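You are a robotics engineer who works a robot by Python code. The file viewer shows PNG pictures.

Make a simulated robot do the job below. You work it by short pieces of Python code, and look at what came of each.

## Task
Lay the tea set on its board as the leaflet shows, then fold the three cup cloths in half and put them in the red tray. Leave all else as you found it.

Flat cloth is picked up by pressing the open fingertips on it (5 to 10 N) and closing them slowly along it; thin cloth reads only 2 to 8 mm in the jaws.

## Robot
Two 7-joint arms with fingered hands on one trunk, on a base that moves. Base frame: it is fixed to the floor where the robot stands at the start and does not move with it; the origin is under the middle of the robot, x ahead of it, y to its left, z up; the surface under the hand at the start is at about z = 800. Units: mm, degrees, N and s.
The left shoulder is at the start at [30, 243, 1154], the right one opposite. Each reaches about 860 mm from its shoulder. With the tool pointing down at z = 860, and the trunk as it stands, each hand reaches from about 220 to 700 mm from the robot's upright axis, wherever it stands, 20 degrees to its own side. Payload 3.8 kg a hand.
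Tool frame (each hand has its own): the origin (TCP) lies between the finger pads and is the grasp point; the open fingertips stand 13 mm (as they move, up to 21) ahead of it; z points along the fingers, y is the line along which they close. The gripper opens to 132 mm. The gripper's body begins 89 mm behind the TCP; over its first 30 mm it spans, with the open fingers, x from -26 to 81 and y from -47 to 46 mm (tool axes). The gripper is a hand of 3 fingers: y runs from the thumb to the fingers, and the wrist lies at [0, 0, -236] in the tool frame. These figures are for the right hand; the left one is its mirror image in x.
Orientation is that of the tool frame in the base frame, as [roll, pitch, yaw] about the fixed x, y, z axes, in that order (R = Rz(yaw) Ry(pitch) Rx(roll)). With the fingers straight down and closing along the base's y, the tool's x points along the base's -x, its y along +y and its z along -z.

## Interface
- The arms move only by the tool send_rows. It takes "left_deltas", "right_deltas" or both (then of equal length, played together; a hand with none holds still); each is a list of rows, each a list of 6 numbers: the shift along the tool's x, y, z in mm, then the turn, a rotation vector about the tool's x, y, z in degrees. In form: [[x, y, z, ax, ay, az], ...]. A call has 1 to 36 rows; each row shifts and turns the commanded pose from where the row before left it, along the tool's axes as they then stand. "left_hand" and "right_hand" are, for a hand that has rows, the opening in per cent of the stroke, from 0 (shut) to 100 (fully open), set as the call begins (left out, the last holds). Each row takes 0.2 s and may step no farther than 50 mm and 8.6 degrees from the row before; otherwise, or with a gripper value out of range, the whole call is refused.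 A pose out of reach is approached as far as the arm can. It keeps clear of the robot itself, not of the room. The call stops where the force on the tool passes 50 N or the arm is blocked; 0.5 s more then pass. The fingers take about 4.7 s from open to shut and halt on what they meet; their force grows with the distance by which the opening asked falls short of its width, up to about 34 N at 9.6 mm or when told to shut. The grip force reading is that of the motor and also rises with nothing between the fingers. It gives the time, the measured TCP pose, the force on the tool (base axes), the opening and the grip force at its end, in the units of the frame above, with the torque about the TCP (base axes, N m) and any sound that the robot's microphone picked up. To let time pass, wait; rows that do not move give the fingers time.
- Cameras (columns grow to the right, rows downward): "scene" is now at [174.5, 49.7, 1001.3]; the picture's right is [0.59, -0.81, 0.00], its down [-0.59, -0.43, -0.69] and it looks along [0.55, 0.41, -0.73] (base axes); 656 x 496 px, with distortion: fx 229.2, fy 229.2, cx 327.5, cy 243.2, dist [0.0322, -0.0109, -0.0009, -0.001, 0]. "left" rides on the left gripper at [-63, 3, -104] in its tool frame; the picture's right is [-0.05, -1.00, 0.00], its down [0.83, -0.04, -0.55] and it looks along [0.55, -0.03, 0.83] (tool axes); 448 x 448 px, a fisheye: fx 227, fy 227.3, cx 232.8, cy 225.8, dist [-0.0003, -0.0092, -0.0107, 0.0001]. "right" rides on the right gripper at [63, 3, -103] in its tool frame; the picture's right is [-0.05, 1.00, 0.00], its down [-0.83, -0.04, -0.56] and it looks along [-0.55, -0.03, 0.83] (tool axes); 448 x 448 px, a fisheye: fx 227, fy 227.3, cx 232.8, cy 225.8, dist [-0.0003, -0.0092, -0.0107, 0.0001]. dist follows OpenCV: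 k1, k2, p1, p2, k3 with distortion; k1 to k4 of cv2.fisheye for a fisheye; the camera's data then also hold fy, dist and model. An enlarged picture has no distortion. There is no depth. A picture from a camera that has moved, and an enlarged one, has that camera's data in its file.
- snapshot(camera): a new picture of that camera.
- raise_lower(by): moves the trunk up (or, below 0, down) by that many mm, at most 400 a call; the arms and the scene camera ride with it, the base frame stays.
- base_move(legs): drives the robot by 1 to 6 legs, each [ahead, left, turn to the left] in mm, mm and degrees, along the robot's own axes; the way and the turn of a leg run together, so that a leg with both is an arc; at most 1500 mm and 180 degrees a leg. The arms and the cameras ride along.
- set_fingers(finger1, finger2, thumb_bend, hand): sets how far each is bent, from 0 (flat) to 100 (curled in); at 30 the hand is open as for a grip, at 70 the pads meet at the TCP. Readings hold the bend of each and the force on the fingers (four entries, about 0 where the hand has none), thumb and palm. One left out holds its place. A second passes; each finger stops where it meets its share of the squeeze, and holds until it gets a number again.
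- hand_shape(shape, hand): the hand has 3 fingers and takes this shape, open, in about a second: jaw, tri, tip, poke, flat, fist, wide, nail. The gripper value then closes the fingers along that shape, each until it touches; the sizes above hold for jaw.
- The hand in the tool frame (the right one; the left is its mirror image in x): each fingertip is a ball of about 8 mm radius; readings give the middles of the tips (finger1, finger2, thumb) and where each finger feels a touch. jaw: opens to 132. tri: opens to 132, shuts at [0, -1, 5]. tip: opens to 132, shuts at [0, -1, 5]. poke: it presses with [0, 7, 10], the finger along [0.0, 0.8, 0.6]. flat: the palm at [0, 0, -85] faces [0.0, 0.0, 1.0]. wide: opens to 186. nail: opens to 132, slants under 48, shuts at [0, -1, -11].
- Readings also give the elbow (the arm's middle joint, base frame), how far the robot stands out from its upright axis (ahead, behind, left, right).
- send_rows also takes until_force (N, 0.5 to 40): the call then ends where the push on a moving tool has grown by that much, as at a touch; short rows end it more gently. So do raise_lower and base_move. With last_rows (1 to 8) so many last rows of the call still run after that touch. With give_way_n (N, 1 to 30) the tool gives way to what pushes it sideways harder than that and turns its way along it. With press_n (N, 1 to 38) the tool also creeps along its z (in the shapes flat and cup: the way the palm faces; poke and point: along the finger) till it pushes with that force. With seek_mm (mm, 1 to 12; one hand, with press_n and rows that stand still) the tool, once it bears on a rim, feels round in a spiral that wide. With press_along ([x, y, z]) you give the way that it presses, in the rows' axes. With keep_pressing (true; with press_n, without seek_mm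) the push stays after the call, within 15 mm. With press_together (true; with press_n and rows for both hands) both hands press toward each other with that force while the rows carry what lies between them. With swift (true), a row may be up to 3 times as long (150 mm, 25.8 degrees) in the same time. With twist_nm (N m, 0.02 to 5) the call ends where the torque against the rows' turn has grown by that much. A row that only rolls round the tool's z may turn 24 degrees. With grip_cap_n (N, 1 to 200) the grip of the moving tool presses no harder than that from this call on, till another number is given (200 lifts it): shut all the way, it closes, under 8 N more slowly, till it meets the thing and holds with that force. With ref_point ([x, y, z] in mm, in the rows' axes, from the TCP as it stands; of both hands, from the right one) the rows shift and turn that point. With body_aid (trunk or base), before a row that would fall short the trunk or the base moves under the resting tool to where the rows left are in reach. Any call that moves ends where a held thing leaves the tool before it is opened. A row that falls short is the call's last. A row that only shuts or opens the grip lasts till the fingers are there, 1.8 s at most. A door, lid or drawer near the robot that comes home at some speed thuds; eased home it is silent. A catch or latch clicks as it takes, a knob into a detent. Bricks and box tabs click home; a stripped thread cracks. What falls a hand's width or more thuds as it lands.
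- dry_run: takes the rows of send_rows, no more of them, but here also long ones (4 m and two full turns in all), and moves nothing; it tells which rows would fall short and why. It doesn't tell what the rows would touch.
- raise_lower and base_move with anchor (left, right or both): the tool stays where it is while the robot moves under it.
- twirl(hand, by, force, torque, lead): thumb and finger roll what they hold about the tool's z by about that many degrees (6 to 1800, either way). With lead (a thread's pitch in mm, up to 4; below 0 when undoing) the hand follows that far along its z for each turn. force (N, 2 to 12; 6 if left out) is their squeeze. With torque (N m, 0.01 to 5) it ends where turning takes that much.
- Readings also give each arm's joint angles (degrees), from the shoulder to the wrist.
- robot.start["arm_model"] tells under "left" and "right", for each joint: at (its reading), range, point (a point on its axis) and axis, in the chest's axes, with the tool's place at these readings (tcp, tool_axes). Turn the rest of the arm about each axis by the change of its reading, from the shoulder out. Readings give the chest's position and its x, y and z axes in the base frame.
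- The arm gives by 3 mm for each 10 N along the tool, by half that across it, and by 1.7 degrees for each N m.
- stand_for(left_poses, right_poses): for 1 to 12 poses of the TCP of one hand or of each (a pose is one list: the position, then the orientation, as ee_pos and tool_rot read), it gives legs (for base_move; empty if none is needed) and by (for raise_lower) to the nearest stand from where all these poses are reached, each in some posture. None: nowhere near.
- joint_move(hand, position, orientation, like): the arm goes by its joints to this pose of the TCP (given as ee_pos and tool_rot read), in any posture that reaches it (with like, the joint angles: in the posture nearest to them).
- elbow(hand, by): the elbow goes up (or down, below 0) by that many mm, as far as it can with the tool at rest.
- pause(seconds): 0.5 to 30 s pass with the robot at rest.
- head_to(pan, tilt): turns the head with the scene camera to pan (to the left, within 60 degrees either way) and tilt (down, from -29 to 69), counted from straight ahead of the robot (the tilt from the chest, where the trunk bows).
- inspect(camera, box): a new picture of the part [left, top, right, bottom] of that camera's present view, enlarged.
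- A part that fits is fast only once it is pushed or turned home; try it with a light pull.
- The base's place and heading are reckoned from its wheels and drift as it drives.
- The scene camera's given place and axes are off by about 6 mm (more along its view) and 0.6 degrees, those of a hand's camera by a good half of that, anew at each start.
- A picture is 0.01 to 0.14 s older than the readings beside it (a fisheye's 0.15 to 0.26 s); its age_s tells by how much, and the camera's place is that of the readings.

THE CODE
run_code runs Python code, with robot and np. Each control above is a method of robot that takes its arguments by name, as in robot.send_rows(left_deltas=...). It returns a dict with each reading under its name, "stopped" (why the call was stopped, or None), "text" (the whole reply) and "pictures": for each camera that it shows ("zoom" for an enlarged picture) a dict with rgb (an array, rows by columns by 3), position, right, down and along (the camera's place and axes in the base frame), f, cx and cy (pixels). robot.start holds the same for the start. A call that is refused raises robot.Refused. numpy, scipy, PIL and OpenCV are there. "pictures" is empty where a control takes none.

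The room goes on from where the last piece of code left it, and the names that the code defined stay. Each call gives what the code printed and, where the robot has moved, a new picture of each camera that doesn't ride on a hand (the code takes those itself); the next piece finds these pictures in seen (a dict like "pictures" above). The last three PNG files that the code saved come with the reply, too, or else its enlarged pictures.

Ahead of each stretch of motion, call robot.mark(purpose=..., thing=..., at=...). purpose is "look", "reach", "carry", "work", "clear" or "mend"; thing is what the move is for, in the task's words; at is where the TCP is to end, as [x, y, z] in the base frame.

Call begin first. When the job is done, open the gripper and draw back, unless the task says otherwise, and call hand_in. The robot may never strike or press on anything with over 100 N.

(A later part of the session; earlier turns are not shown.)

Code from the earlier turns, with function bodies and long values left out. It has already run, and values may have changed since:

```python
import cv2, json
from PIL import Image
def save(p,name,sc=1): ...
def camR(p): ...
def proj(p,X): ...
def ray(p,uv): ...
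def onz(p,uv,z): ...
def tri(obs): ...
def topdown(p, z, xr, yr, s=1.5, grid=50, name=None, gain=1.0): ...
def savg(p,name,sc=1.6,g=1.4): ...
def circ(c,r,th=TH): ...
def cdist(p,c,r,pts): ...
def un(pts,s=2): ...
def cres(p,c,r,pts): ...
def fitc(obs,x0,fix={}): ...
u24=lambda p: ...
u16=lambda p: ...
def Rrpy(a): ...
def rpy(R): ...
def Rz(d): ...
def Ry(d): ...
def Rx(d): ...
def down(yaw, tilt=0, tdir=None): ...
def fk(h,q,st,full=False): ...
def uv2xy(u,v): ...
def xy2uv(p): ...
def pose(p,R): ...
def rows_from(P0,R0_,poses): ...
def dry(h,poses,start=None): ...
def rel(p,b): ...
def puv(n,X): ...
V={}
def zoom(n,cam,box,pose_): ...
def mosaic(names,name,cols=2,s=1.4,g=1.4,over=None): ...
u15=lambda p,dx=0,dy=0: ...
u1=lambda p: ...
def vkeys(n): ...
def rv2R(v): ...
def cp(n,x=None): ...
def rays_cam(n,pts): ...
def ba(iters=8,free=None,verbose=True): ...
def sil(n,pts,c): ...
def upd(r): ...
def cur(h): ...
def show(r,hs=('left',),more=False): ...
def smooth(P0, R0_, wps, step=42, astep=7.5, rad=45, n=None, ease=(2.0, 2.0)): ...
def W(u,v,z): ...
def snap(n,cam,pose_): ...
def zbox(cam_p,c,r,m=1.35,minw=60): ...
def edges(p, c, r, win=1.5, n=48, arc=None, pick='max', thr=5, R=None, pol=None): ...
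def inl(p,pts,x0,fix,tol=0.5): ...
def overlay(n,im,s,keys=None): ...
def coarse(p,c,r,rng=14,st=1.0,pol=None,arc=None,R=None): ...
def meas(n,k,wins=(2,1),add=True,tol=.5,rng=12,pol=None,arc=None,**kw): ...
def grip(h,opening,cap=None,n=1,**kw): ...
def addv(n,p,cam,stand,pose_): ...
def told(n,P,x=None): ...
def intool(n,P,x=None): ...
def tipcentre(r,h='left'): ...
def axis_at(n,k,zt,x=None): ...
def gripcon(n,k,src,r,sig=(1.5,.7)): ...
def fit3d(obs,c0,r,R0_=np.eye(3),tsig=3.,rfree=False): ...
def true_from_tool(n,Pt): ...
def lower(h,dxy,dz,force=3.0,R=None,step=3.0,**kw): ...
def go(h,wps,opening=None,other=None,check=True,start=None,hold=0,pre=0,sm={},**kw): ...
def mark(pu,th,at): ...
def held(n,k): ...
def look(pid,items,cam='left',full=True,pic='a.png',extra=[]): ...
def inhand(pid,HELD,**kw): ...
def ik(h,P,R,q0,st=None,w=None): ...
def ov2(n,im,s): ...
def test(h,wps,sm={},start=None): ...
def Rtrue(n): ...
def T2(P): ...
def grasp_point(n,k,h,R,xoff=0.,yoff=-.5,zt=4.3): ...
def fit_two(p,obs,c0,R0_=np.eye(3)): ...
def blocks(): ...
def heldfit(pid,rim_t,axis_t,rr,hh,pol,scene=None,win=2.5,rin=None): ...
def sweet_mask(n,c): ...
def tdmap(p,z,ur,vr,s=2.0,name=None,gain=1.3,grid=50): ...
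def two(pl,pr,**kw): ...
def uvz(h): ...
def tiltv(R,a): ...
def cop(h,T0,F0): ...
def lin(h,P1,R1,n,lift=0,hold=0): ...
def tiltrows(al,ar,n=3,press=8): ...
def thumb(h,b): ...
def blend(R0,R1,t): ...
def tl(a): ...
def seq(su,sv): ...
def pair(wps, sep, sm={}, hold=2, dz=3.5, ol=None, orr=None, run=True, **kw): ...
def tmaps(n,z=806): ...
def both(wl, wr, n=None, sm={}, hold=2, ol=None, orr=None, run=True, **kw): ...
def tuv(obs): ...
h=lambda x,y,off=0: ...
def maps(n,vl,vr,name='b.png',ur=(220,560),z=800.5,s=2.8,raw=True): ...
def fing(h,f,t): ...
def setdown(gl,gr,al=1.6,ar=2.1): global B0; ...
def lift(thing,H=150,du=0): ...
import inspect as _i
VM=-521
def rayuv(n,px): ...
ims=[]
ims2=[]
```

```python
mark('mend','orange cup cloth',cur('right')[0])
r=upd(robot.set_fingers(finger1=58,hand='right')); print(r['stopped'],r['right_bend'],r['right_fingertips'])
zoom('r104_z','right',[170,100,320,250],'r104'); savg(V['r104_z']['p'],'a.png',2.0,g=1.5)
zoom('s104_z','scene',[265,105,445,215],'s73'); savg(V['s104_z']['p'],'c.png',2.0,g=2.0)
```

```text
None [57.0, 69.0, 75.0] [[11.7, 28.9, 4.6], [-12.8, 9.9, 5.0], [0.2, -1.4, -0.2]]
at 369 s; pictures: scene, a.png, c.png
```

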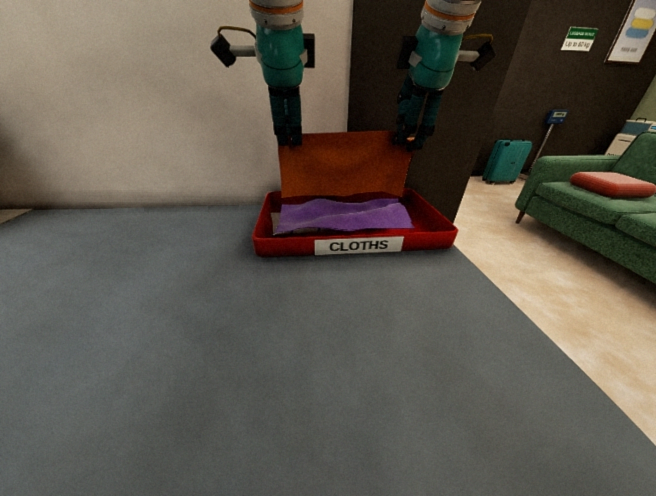

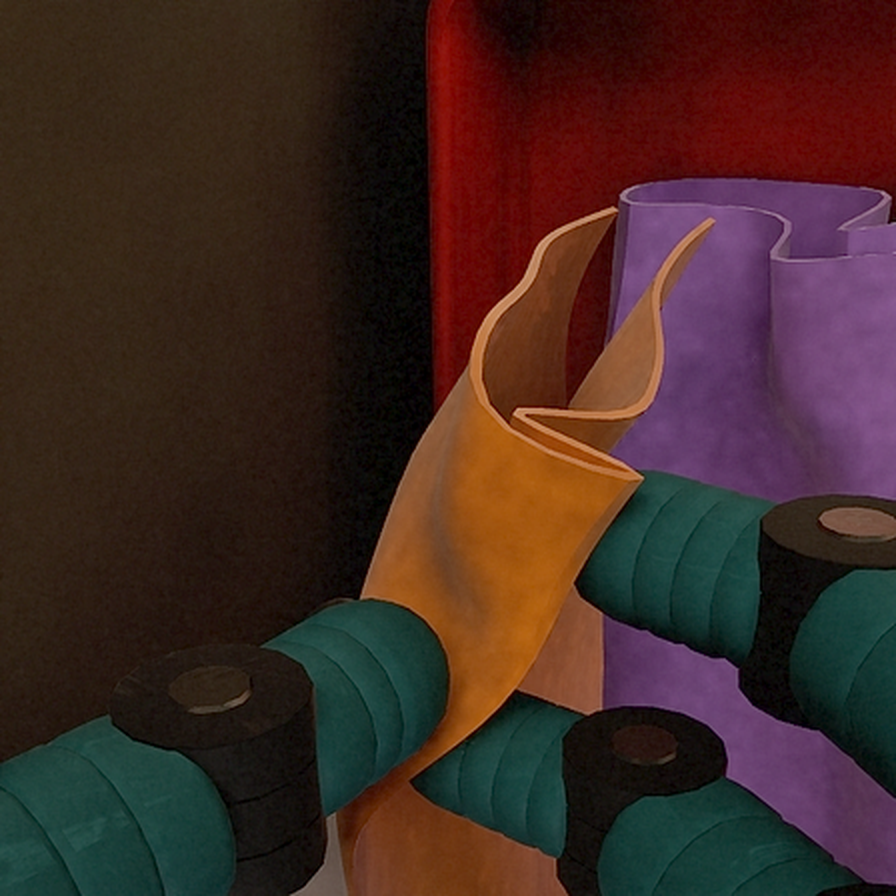

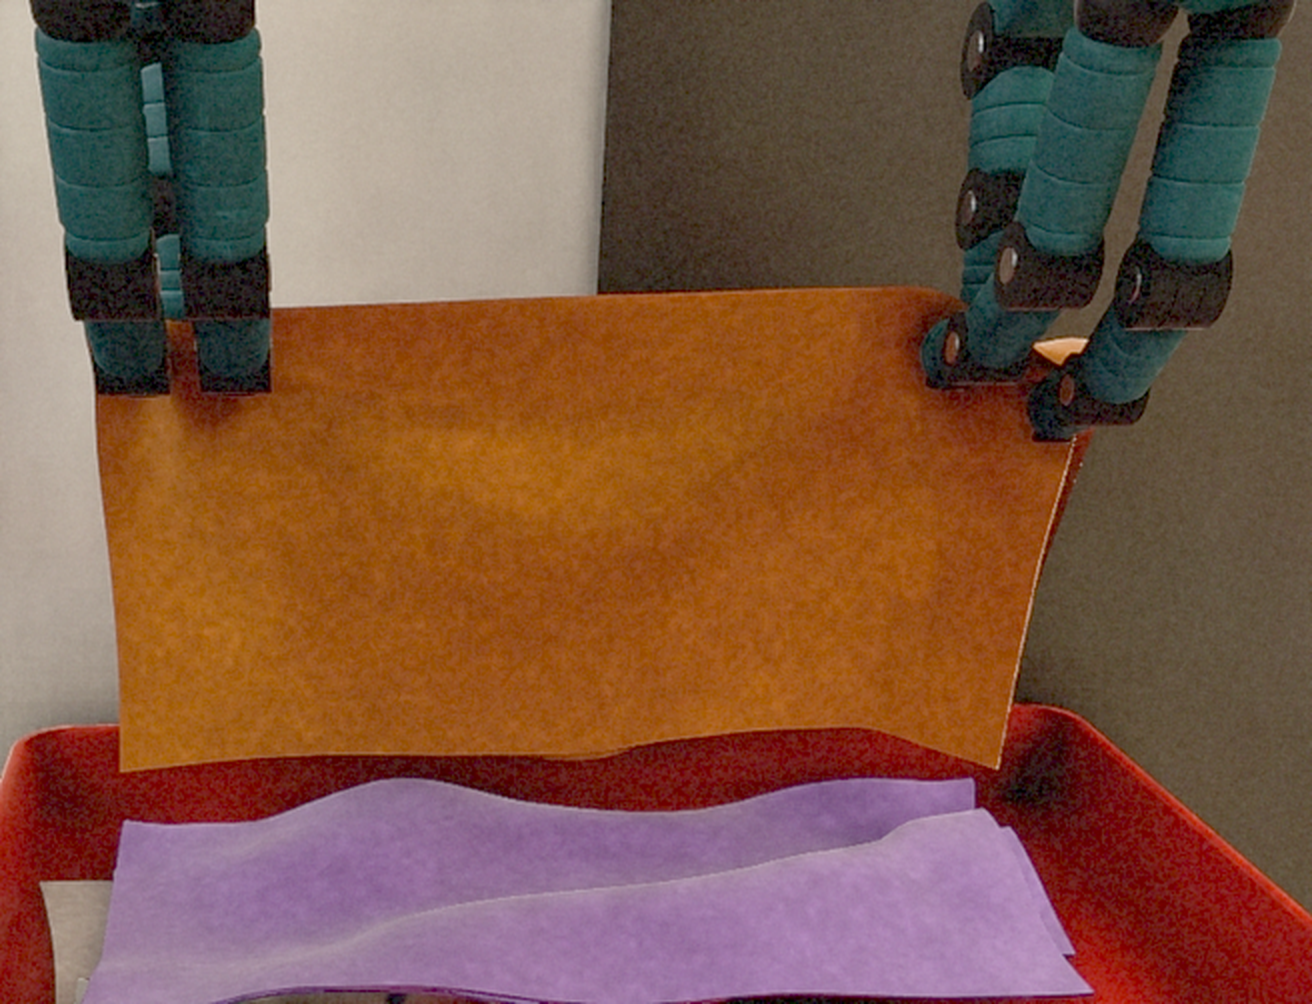

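```python
mark('carry','orange cup cloth',W(610,VM-102,856))
r=pair([(699,VM,941,27),(682,VM,925,24),(652,VM,896,20),(624,VM,869,16),(610,VM,858,15)],203,sm=dict(step=10,rad=10,ease=(2,2.5)),hold=2)
tmaps(105)
```

```text
t 373.2 stopped None  ["left joints allow a turn about the tool's z of: [240.0, -130.0]", "right joints allow a turn about the tool's z of: [360.0, -50.0]"]
  left [704.2, -227.3, 859.3] [-164.9, 0.0, -73.6] F [0.8, -1.5, -0.2] T [0.05, 0.03, 0.02] open 2.9 grip 0.1
    q [89.6, 31.9, -71.9, 82.4, -113.8, 81.2, 70.0] ff [0.0, 0.0, 0.1, 0.0, 0.1, 0.1] tips [[-12.3, 9.7, 3.3], [11.8, 8.4, 4.0], [0.1, -3.4, 1.2]] elb [440.2, -29.0, 1110.1]
  right [762.6, -422.8, 856.0] [-164.9, 0.0, -73.4] F [-0.3, 1.9, 0.1] T [-0.13, 0.01, -0.03] open 17.6 grip 0.0
    q [82.0, 55.1, -70.0, 95.0, 69.5, -75.4, -120.5] ff [0.1, 0.0, 0.0, 0.0, 0.0, 0.0] tips [[11.7, 28.9, 4.6], [-12.8, 9.9, 5.0], [0.2, -1.4, -0.2]] elb [592.0, -715.1, 1122.8]
18 rows [ 609.9 -419.   859.3] [ 610. -623.  856.]
at 373 s; pictures: scene, a.png, b.png, c.png
```

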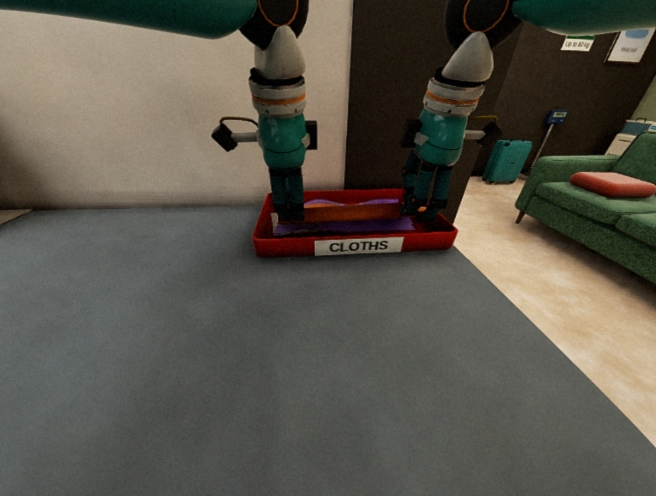

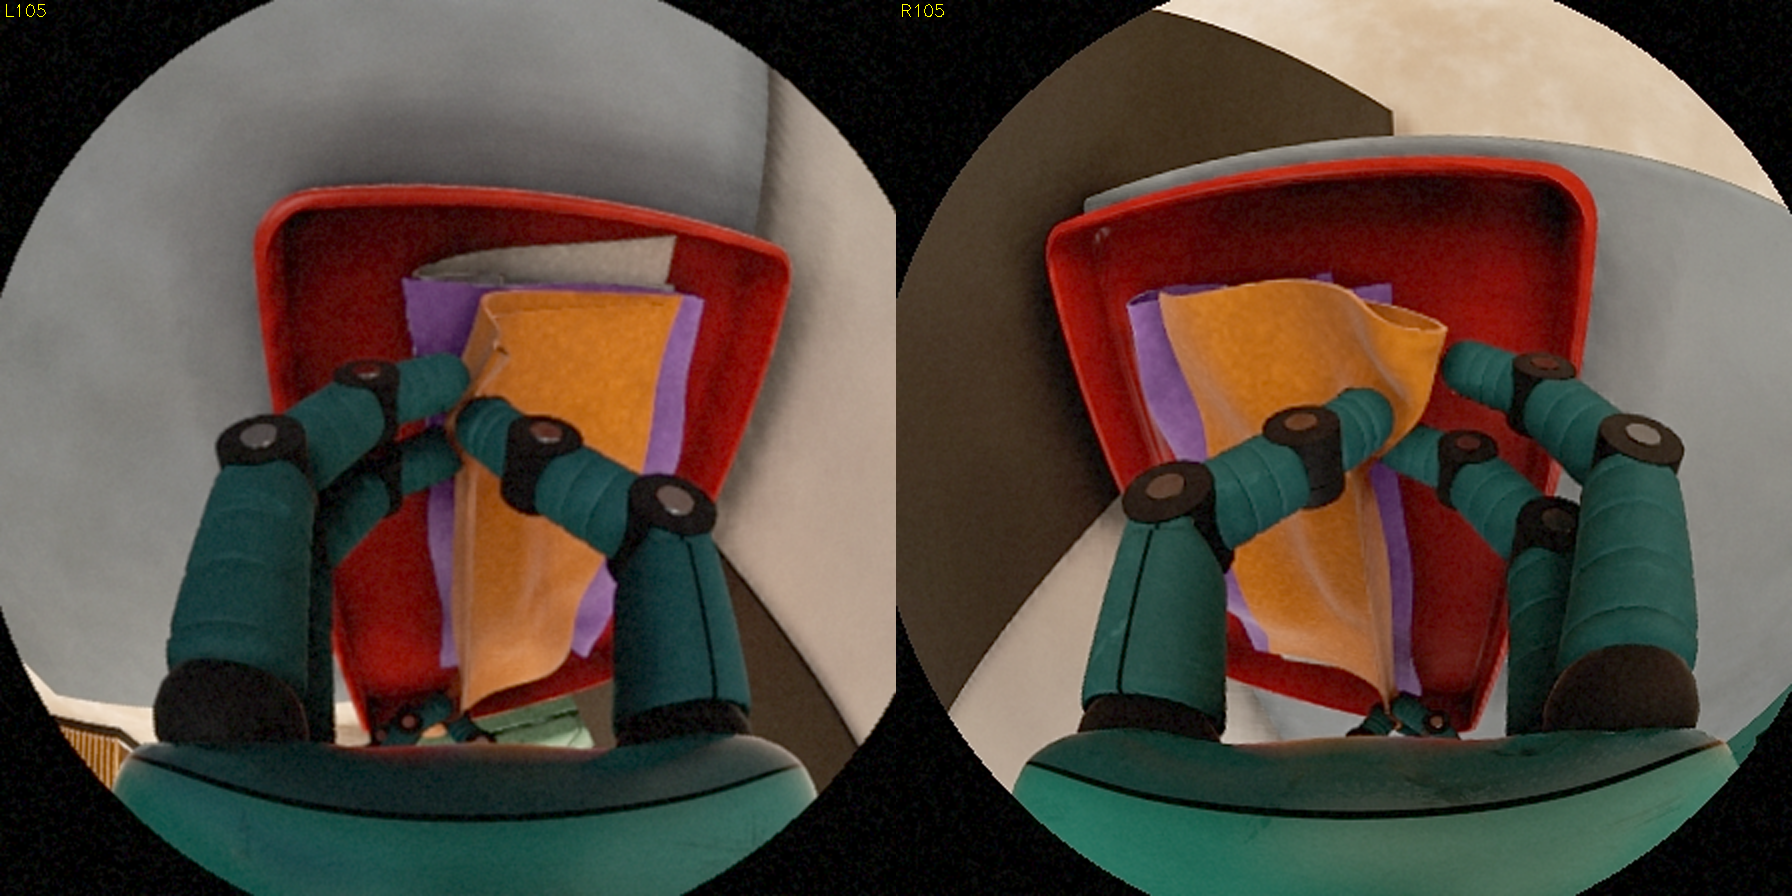

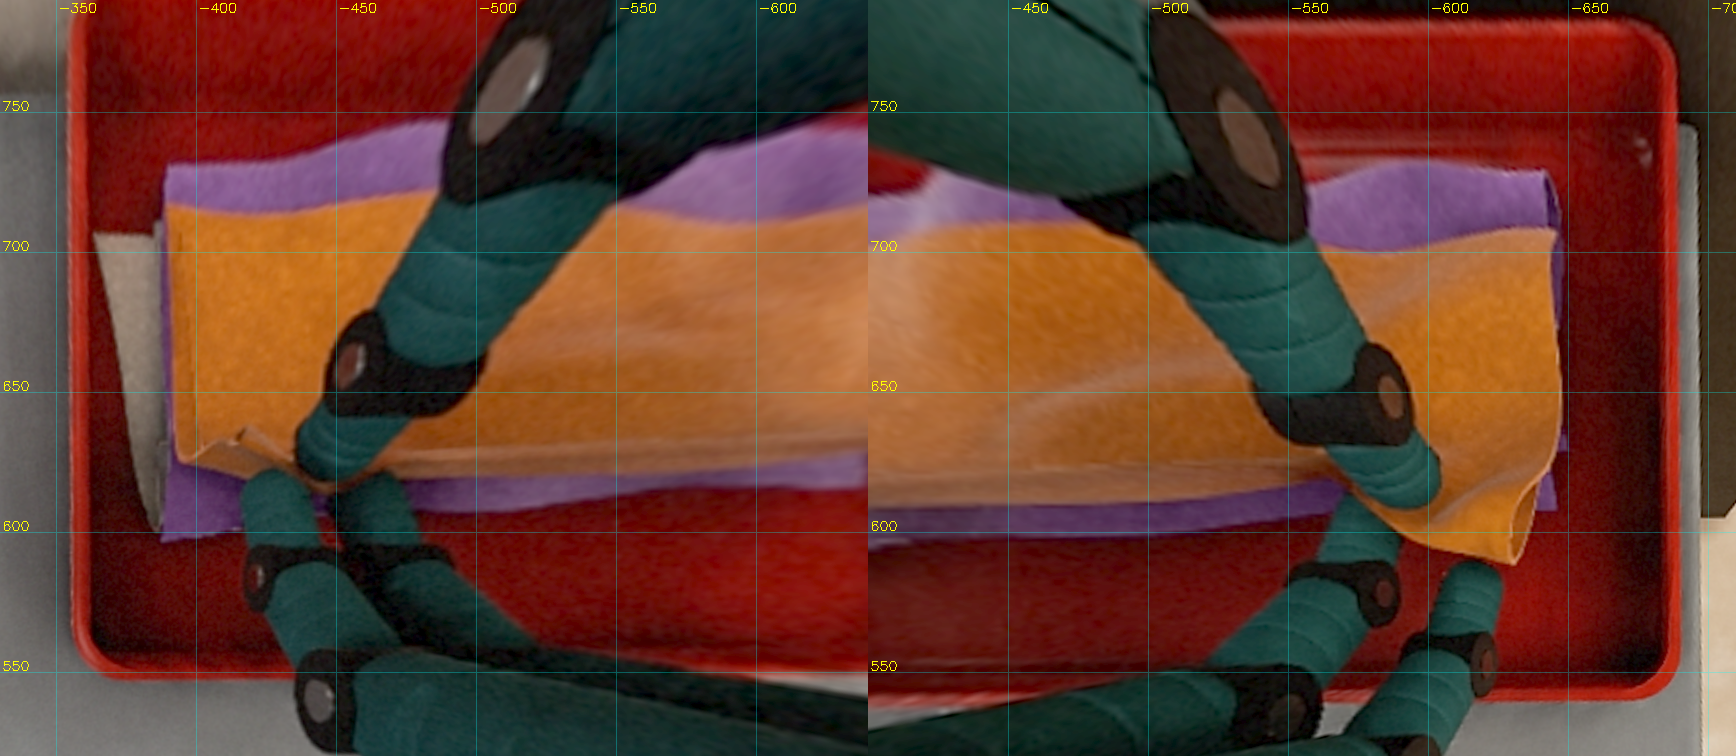

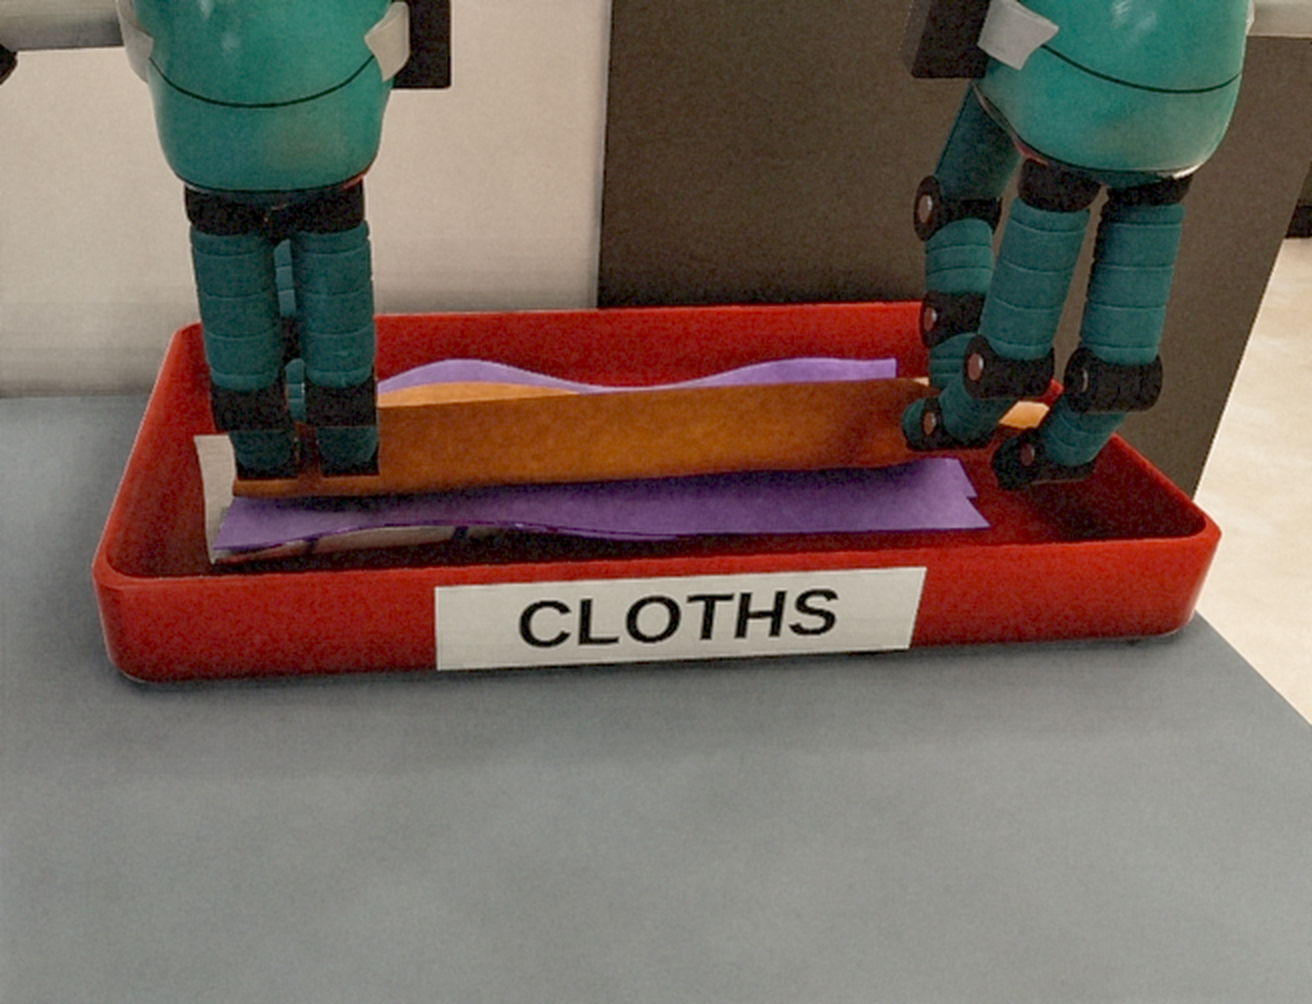

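```python
zoom('r105_z','right',[105,110,205,200],'r105'); savg(V['r105_z']['p'],'a.png',2.0,g=1.5)
zoom('r105_y','right',[190,110,290,200],'r105'); savg(V['r105_y']['p'],'b.png',2.0,g=1.5)
zoom('l105_z','left',[230,110,370,200],'l105'); savg(V['l105_z']['p'],'c.png',2.0,g=1.5)
```

```text
at 373 s; pictures: a.png, b.png, c.png
```

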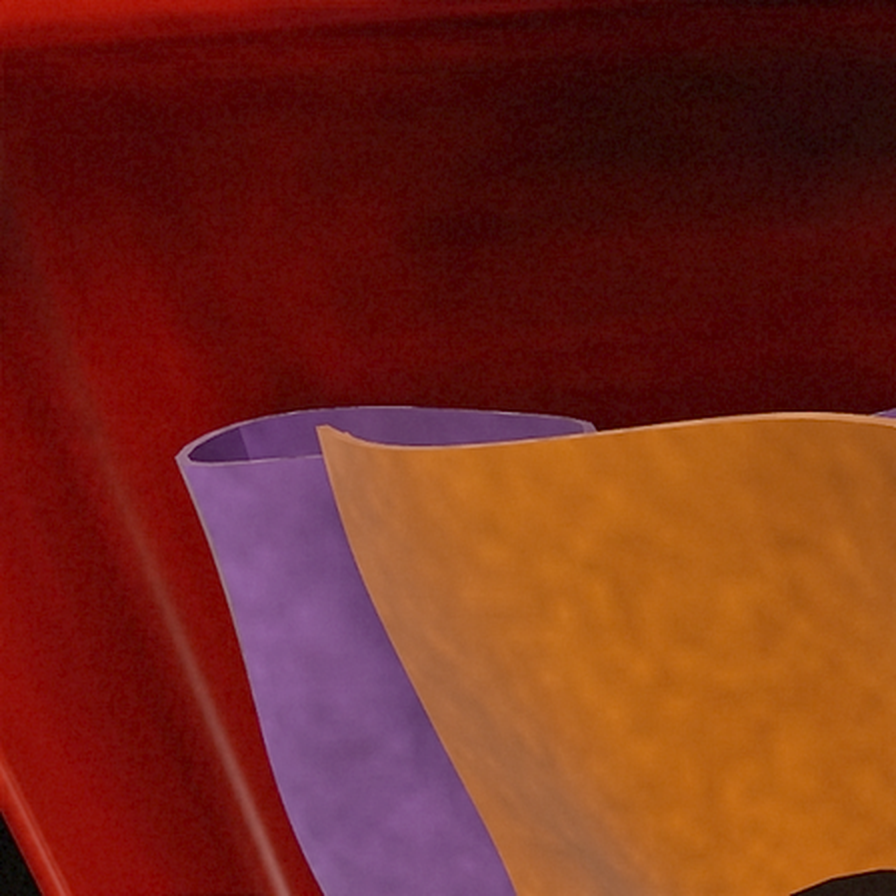

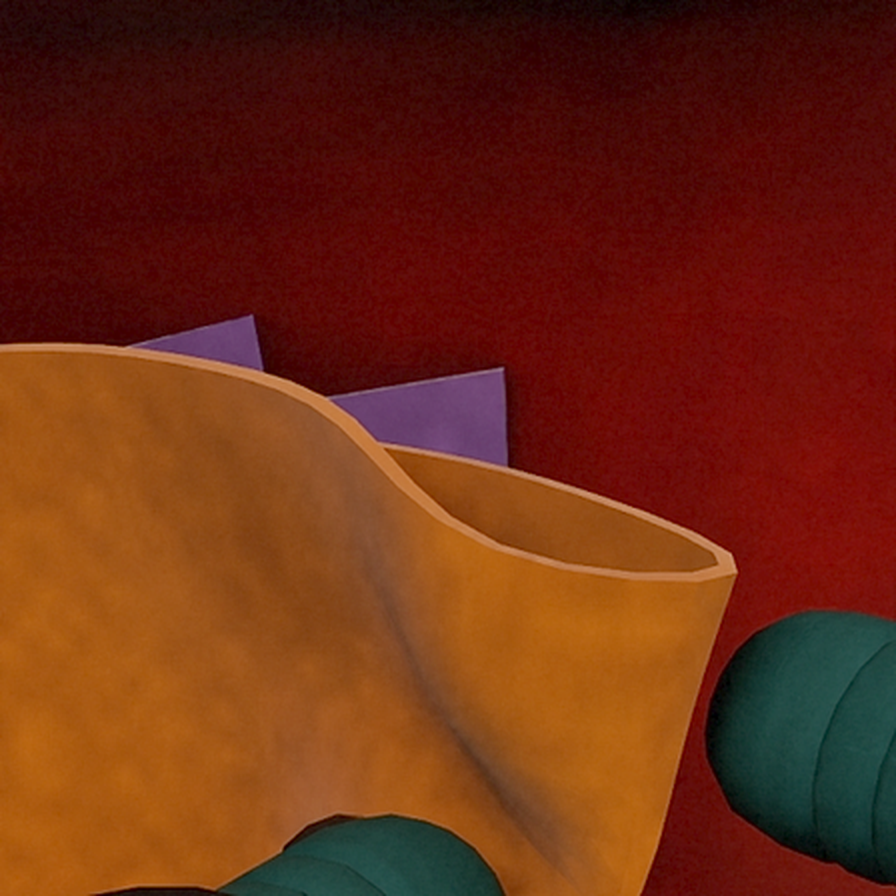

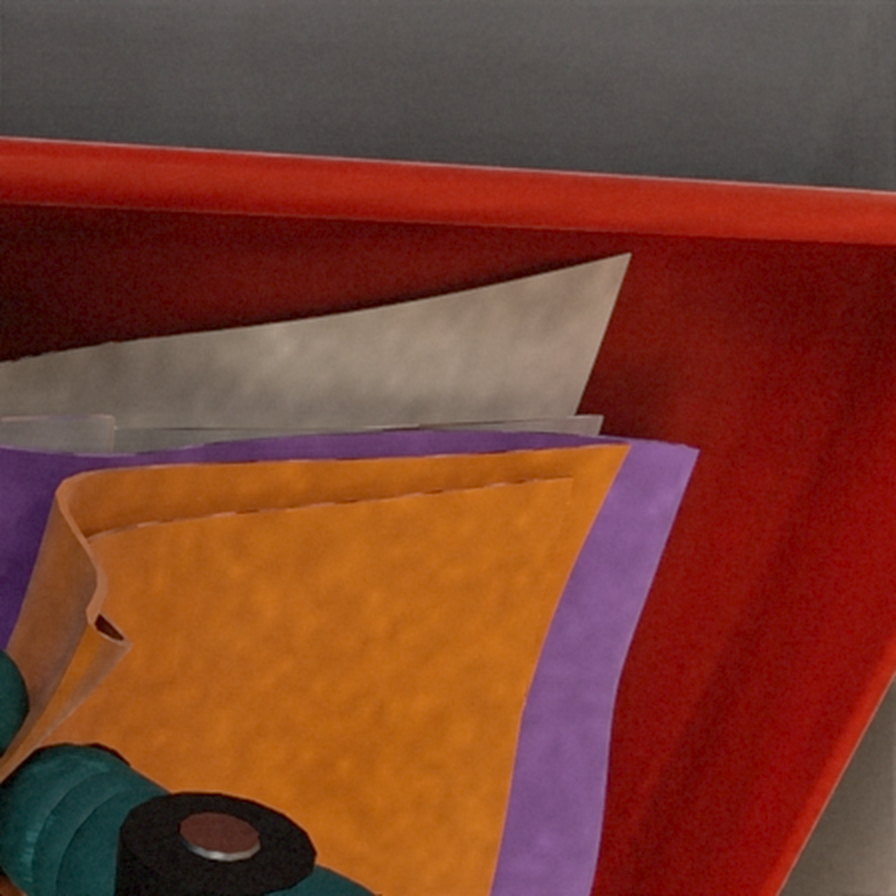

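```python
mark('clear','orange cup cloth',W(575,VM-102,905))
r=pair([(595,VM,860,11)],203,sm=dict(step=3.6,rad=3,ease=(1,0.6)),hold=0,ol=26,orr=26)
if r is not None and not r['stopped']:
    r=pair([(584,VM,874,10),(574,VM,907,12)],203,sm=dict(step=11,rad=10,ease=(2,1.5)),hold=2)
tmaps(106)
```

```text
t 374.9 stopped None  ["left joints allow a turn about the tool's z of: [240.0, -130.0]", "right joints allow a turn about the tool's z of: [320.0, -50.0]"]
  left [690.1, -232.4, 862.4] [-169.1, 0.1, -73.5] F [-0.1, 0.4, 0.1] T [-0.08, -0.02, -0.01] open 25.2 grip 0.1
    q [89.8, 31.7, -70.8, 81.9, -109.8, 83.7, 68.9] ff [0.0, 0.0, 0.0, 0.1, 0.0, 0.1] tips [[-12.1, 20.7, 4.6], [11.7, 20.7, 4.8], [0.1, -22.0, 3.9]] elb [441.1, -29.9, 1112.0]
  right [748.4, -426.5, 858.8] [-168.9, 0.0, -73.5] F [-0.2, 0.9, 0.0] T [-0.15, -0.04, -0.05] open 27.4 grip 0.1
    q [82.5, 55.2, -69.6, 94.9, 73.4, -78.1, -121.5] ff [0.0, 0.1, 0.0, 0.1, 0.1, 0.0] tips [[11.7, 20.3, 4.4], [-12.2, 20.9, 5.3], [0.4, -23.6, 4.0]] elb [593.0, -715.0, 1124.9]
6 rows [ 594.9 -419.9  862.4] [ 595.4 -622.5  858.8]
t 376.8 stopped None  ["left joints allow a turn about the tool's z of: [250.0, -110.0]", "right joints allow a turn about the tool's z of: [300.0, -50.0]"]
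  left [670.2, -237.7, 908.6] [-168.2, 0.0, -73.2] F [0.4, 0.0, 0.3] T [-0.01, 0.06, 0.01] open 25.2 grip 0.0
    q [93.5, 35.5, -69.7, 90.3, -106.7, 87.6, 74.3] ff [0.0, 0.0, 0.1, 0.0, 0.1, 0.0] tips [[-12.1, 20.7, 4.6], [11.7, 20.7, 4.8], [0.1, -22.0, 3.9]] elb [438.0, -17.1, 1138.1]
  right [727.3, -432.0, 905.0] [-167.9, -0.1, -73.5] F [-0.3, 0.8, -0.1] T [-0.13, -0.05, -0.03] open 27.4 grip 0.1
    q [85.1, 59.5, -66.9, 103.2, 75.9, -82.5, -117.4] ff [0.0, 0.0, 0.0, 0.1, 0.0, 0.0] tips [[11.7, 20.3, 4.4], [-12.2, 20.9, 5.3], [0.4, -23.6, 4.0]] elb [590.0, -731.3, 1147.9]
9 rows [ 574.4 -419.3  908.6] [ 573.6 -621.8  905. ]
at 377 s; pictures: scene, a.png, b.png, c.png
```

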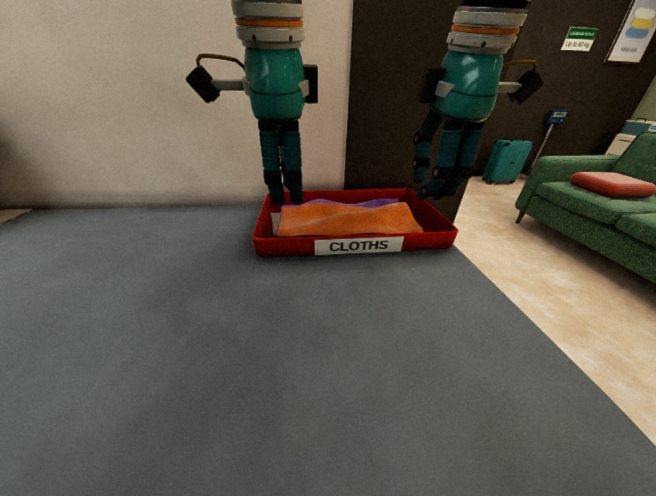

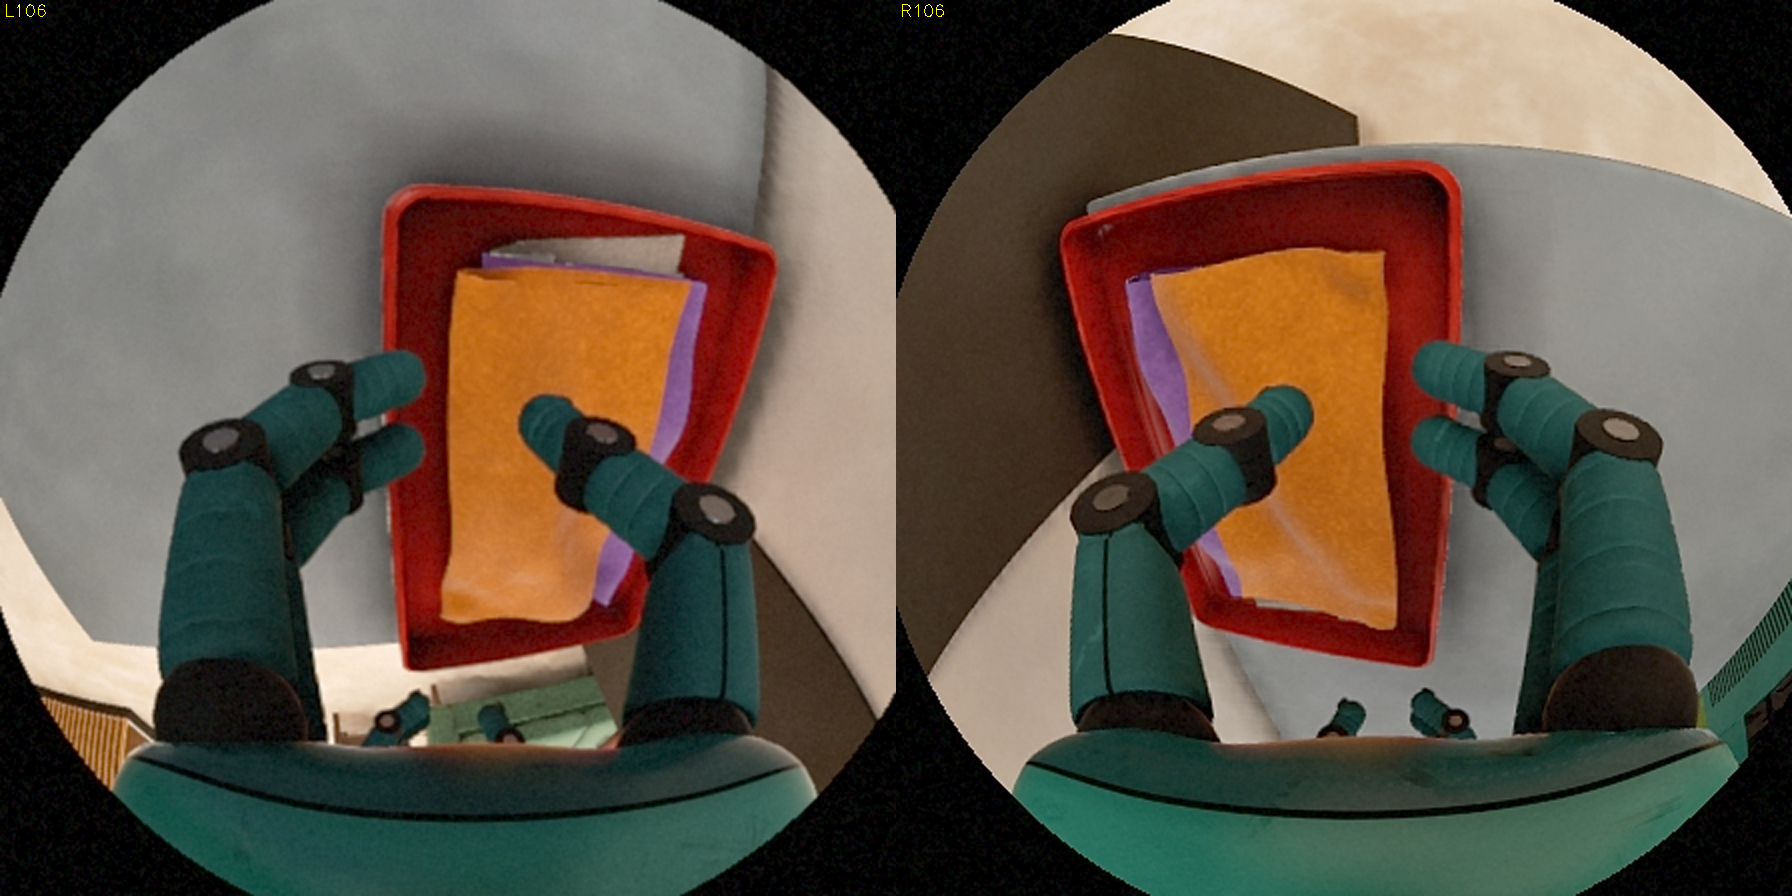

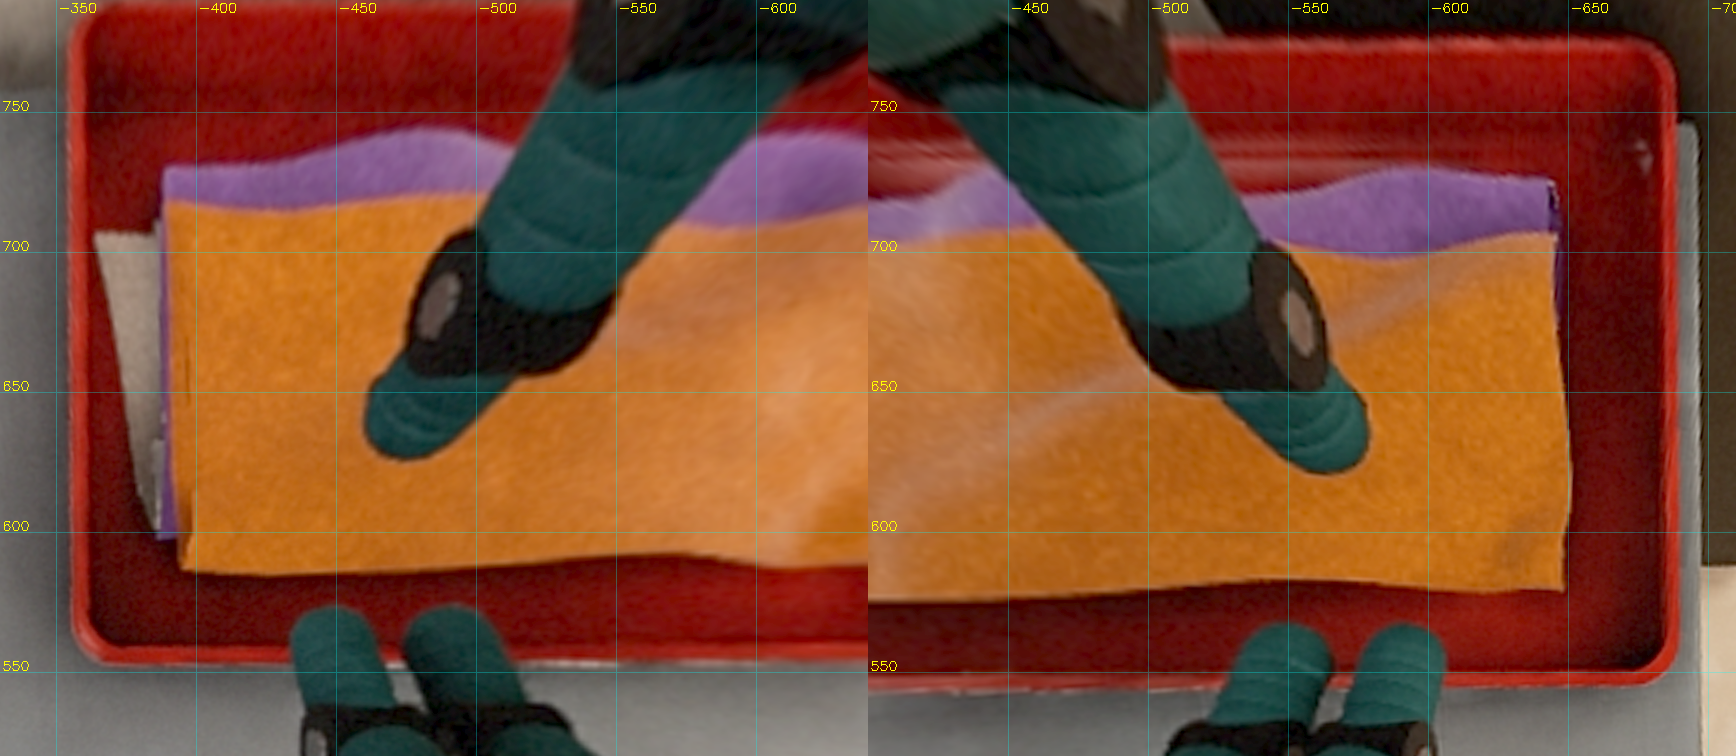

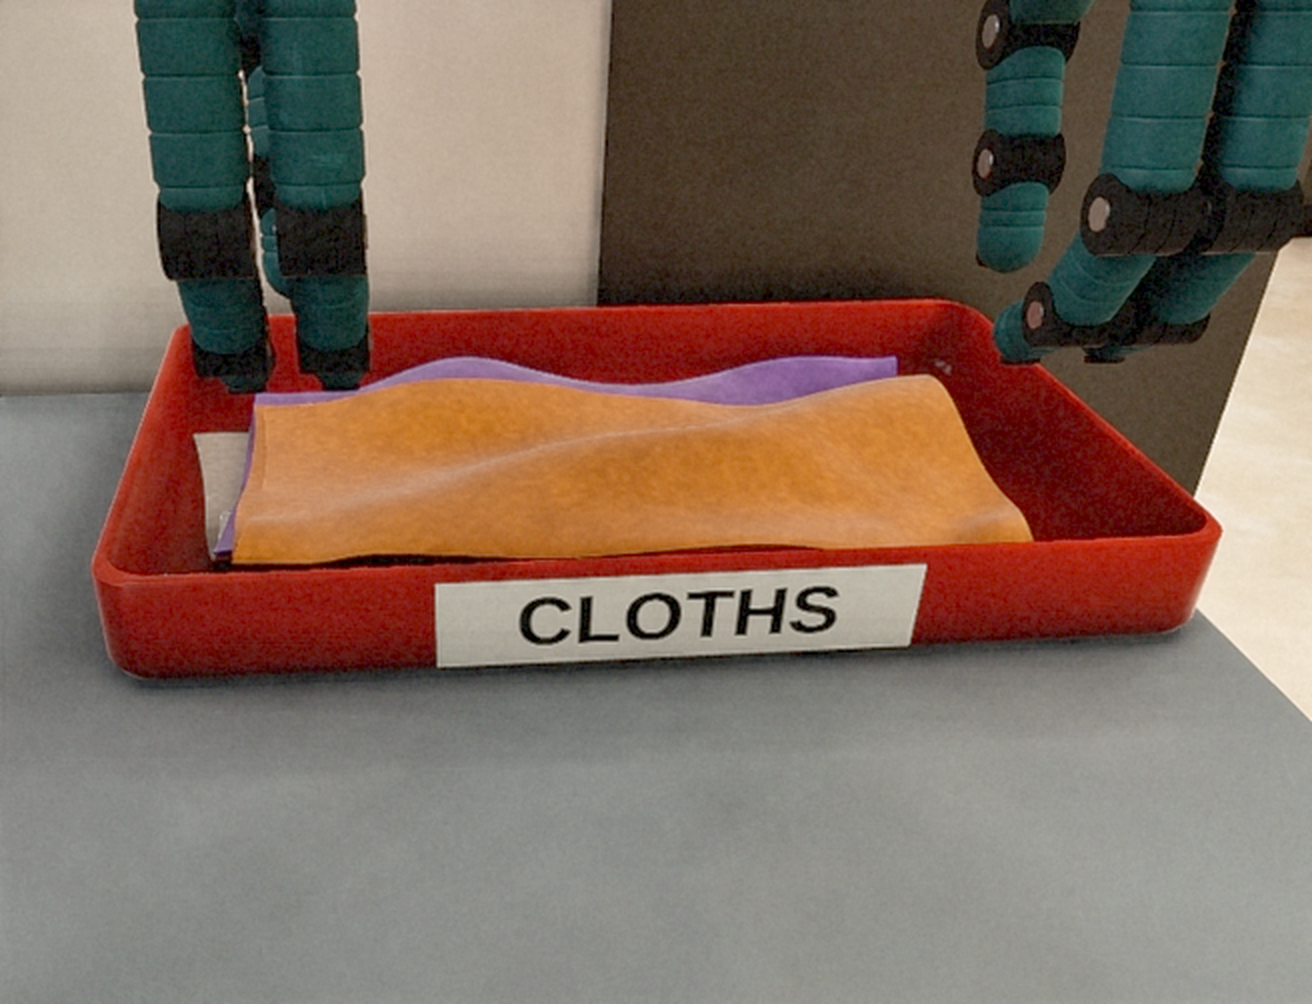

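```python
mark('clear','cup cloths',W(430,-720,930))
r=both([(520,-385,925,10),(410,-270,935,5)],[(520,-665,921,10),(430,-720,930,6)],sm=dict(step=20,rad=40,ease=(2,3)),hold=7,ol=132,orr=132)
snap('L107','left','l107'); snap('R107','right','r107'); mosaic(['L107','R107'],'a.png',s=2.0,g=1.5)
def zoomat(n,cam,pose,P,half,name,g=1.6):
    c=proj(cp(cam[0].upper()+n),W(*P)); c=np.array(c).ravel()
    box=[int(max(0,c[0]-half)),int(max(0,c[1]-half)),int(c[0]+half),int(c[1]+half)]
    zoom(cam[0]+n+'_z',cam,box,pose); savg(V[cam[0]+n+'_z']['p'],name,2.0,g=g); print(box)
zoomat('107','right','r107',(655,-640,818),40,'b.png')
zoomat('107','left','l107',(655,-400,815),42,'c.png')
```

```text
t 381.3 stopped None  ["left joints allow a turn about the tool's z of: [250.0, -90.0]", "right joints allow a turn about the tool's z of: [290.0, -50.0]"]
  left [470.0, -140.9, 934.4] [-174.6, 0.1, -73.3] F [0.0, 0.2, 0.2] T [-0.05, -0.01, 0.0] open 130.3 grip 0.0
    q [82.9, 67.6, -61.2, 133.9, -94.9, 91.0, 84.6] ff [0.0, 0.0, 0.1, 0.0, 0.0, 0.0] tips [[-11.8, 74.3, 4.9], [12.2, 74.7, 4.7], [0.3, -75.7, 3.3]] elb [310.0, 117.0, 1163.0]
  right [619.1, -568.1, 930.5] [-174.1, 0.0, -73.2] F [-0.6, 0.9, -0.1] T [-0.16, -0.11, -0.04] open 131.8 grip 0.0
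    q [77.4, 88.2, -62.3, 130.5, 88.1, -79.8, -118.2] ff [0.0, 0.0, 0.0, 0.0, 0.0, 0.0] tips [[11.8, 73.8, 5.6], [-11.4, 74.8, 5.2], [0.9, -75.4, 4.1]] elb [504.1, -857.0, 1202.1]
22 rows [ 410.2 -269.3  934.4] [ 431.  -721.3  930.5]
[47, 177, 127, 257]
[329, 207, 413, 291]
at 381 s; pictures: scene, a.png, b.png, c.png
```

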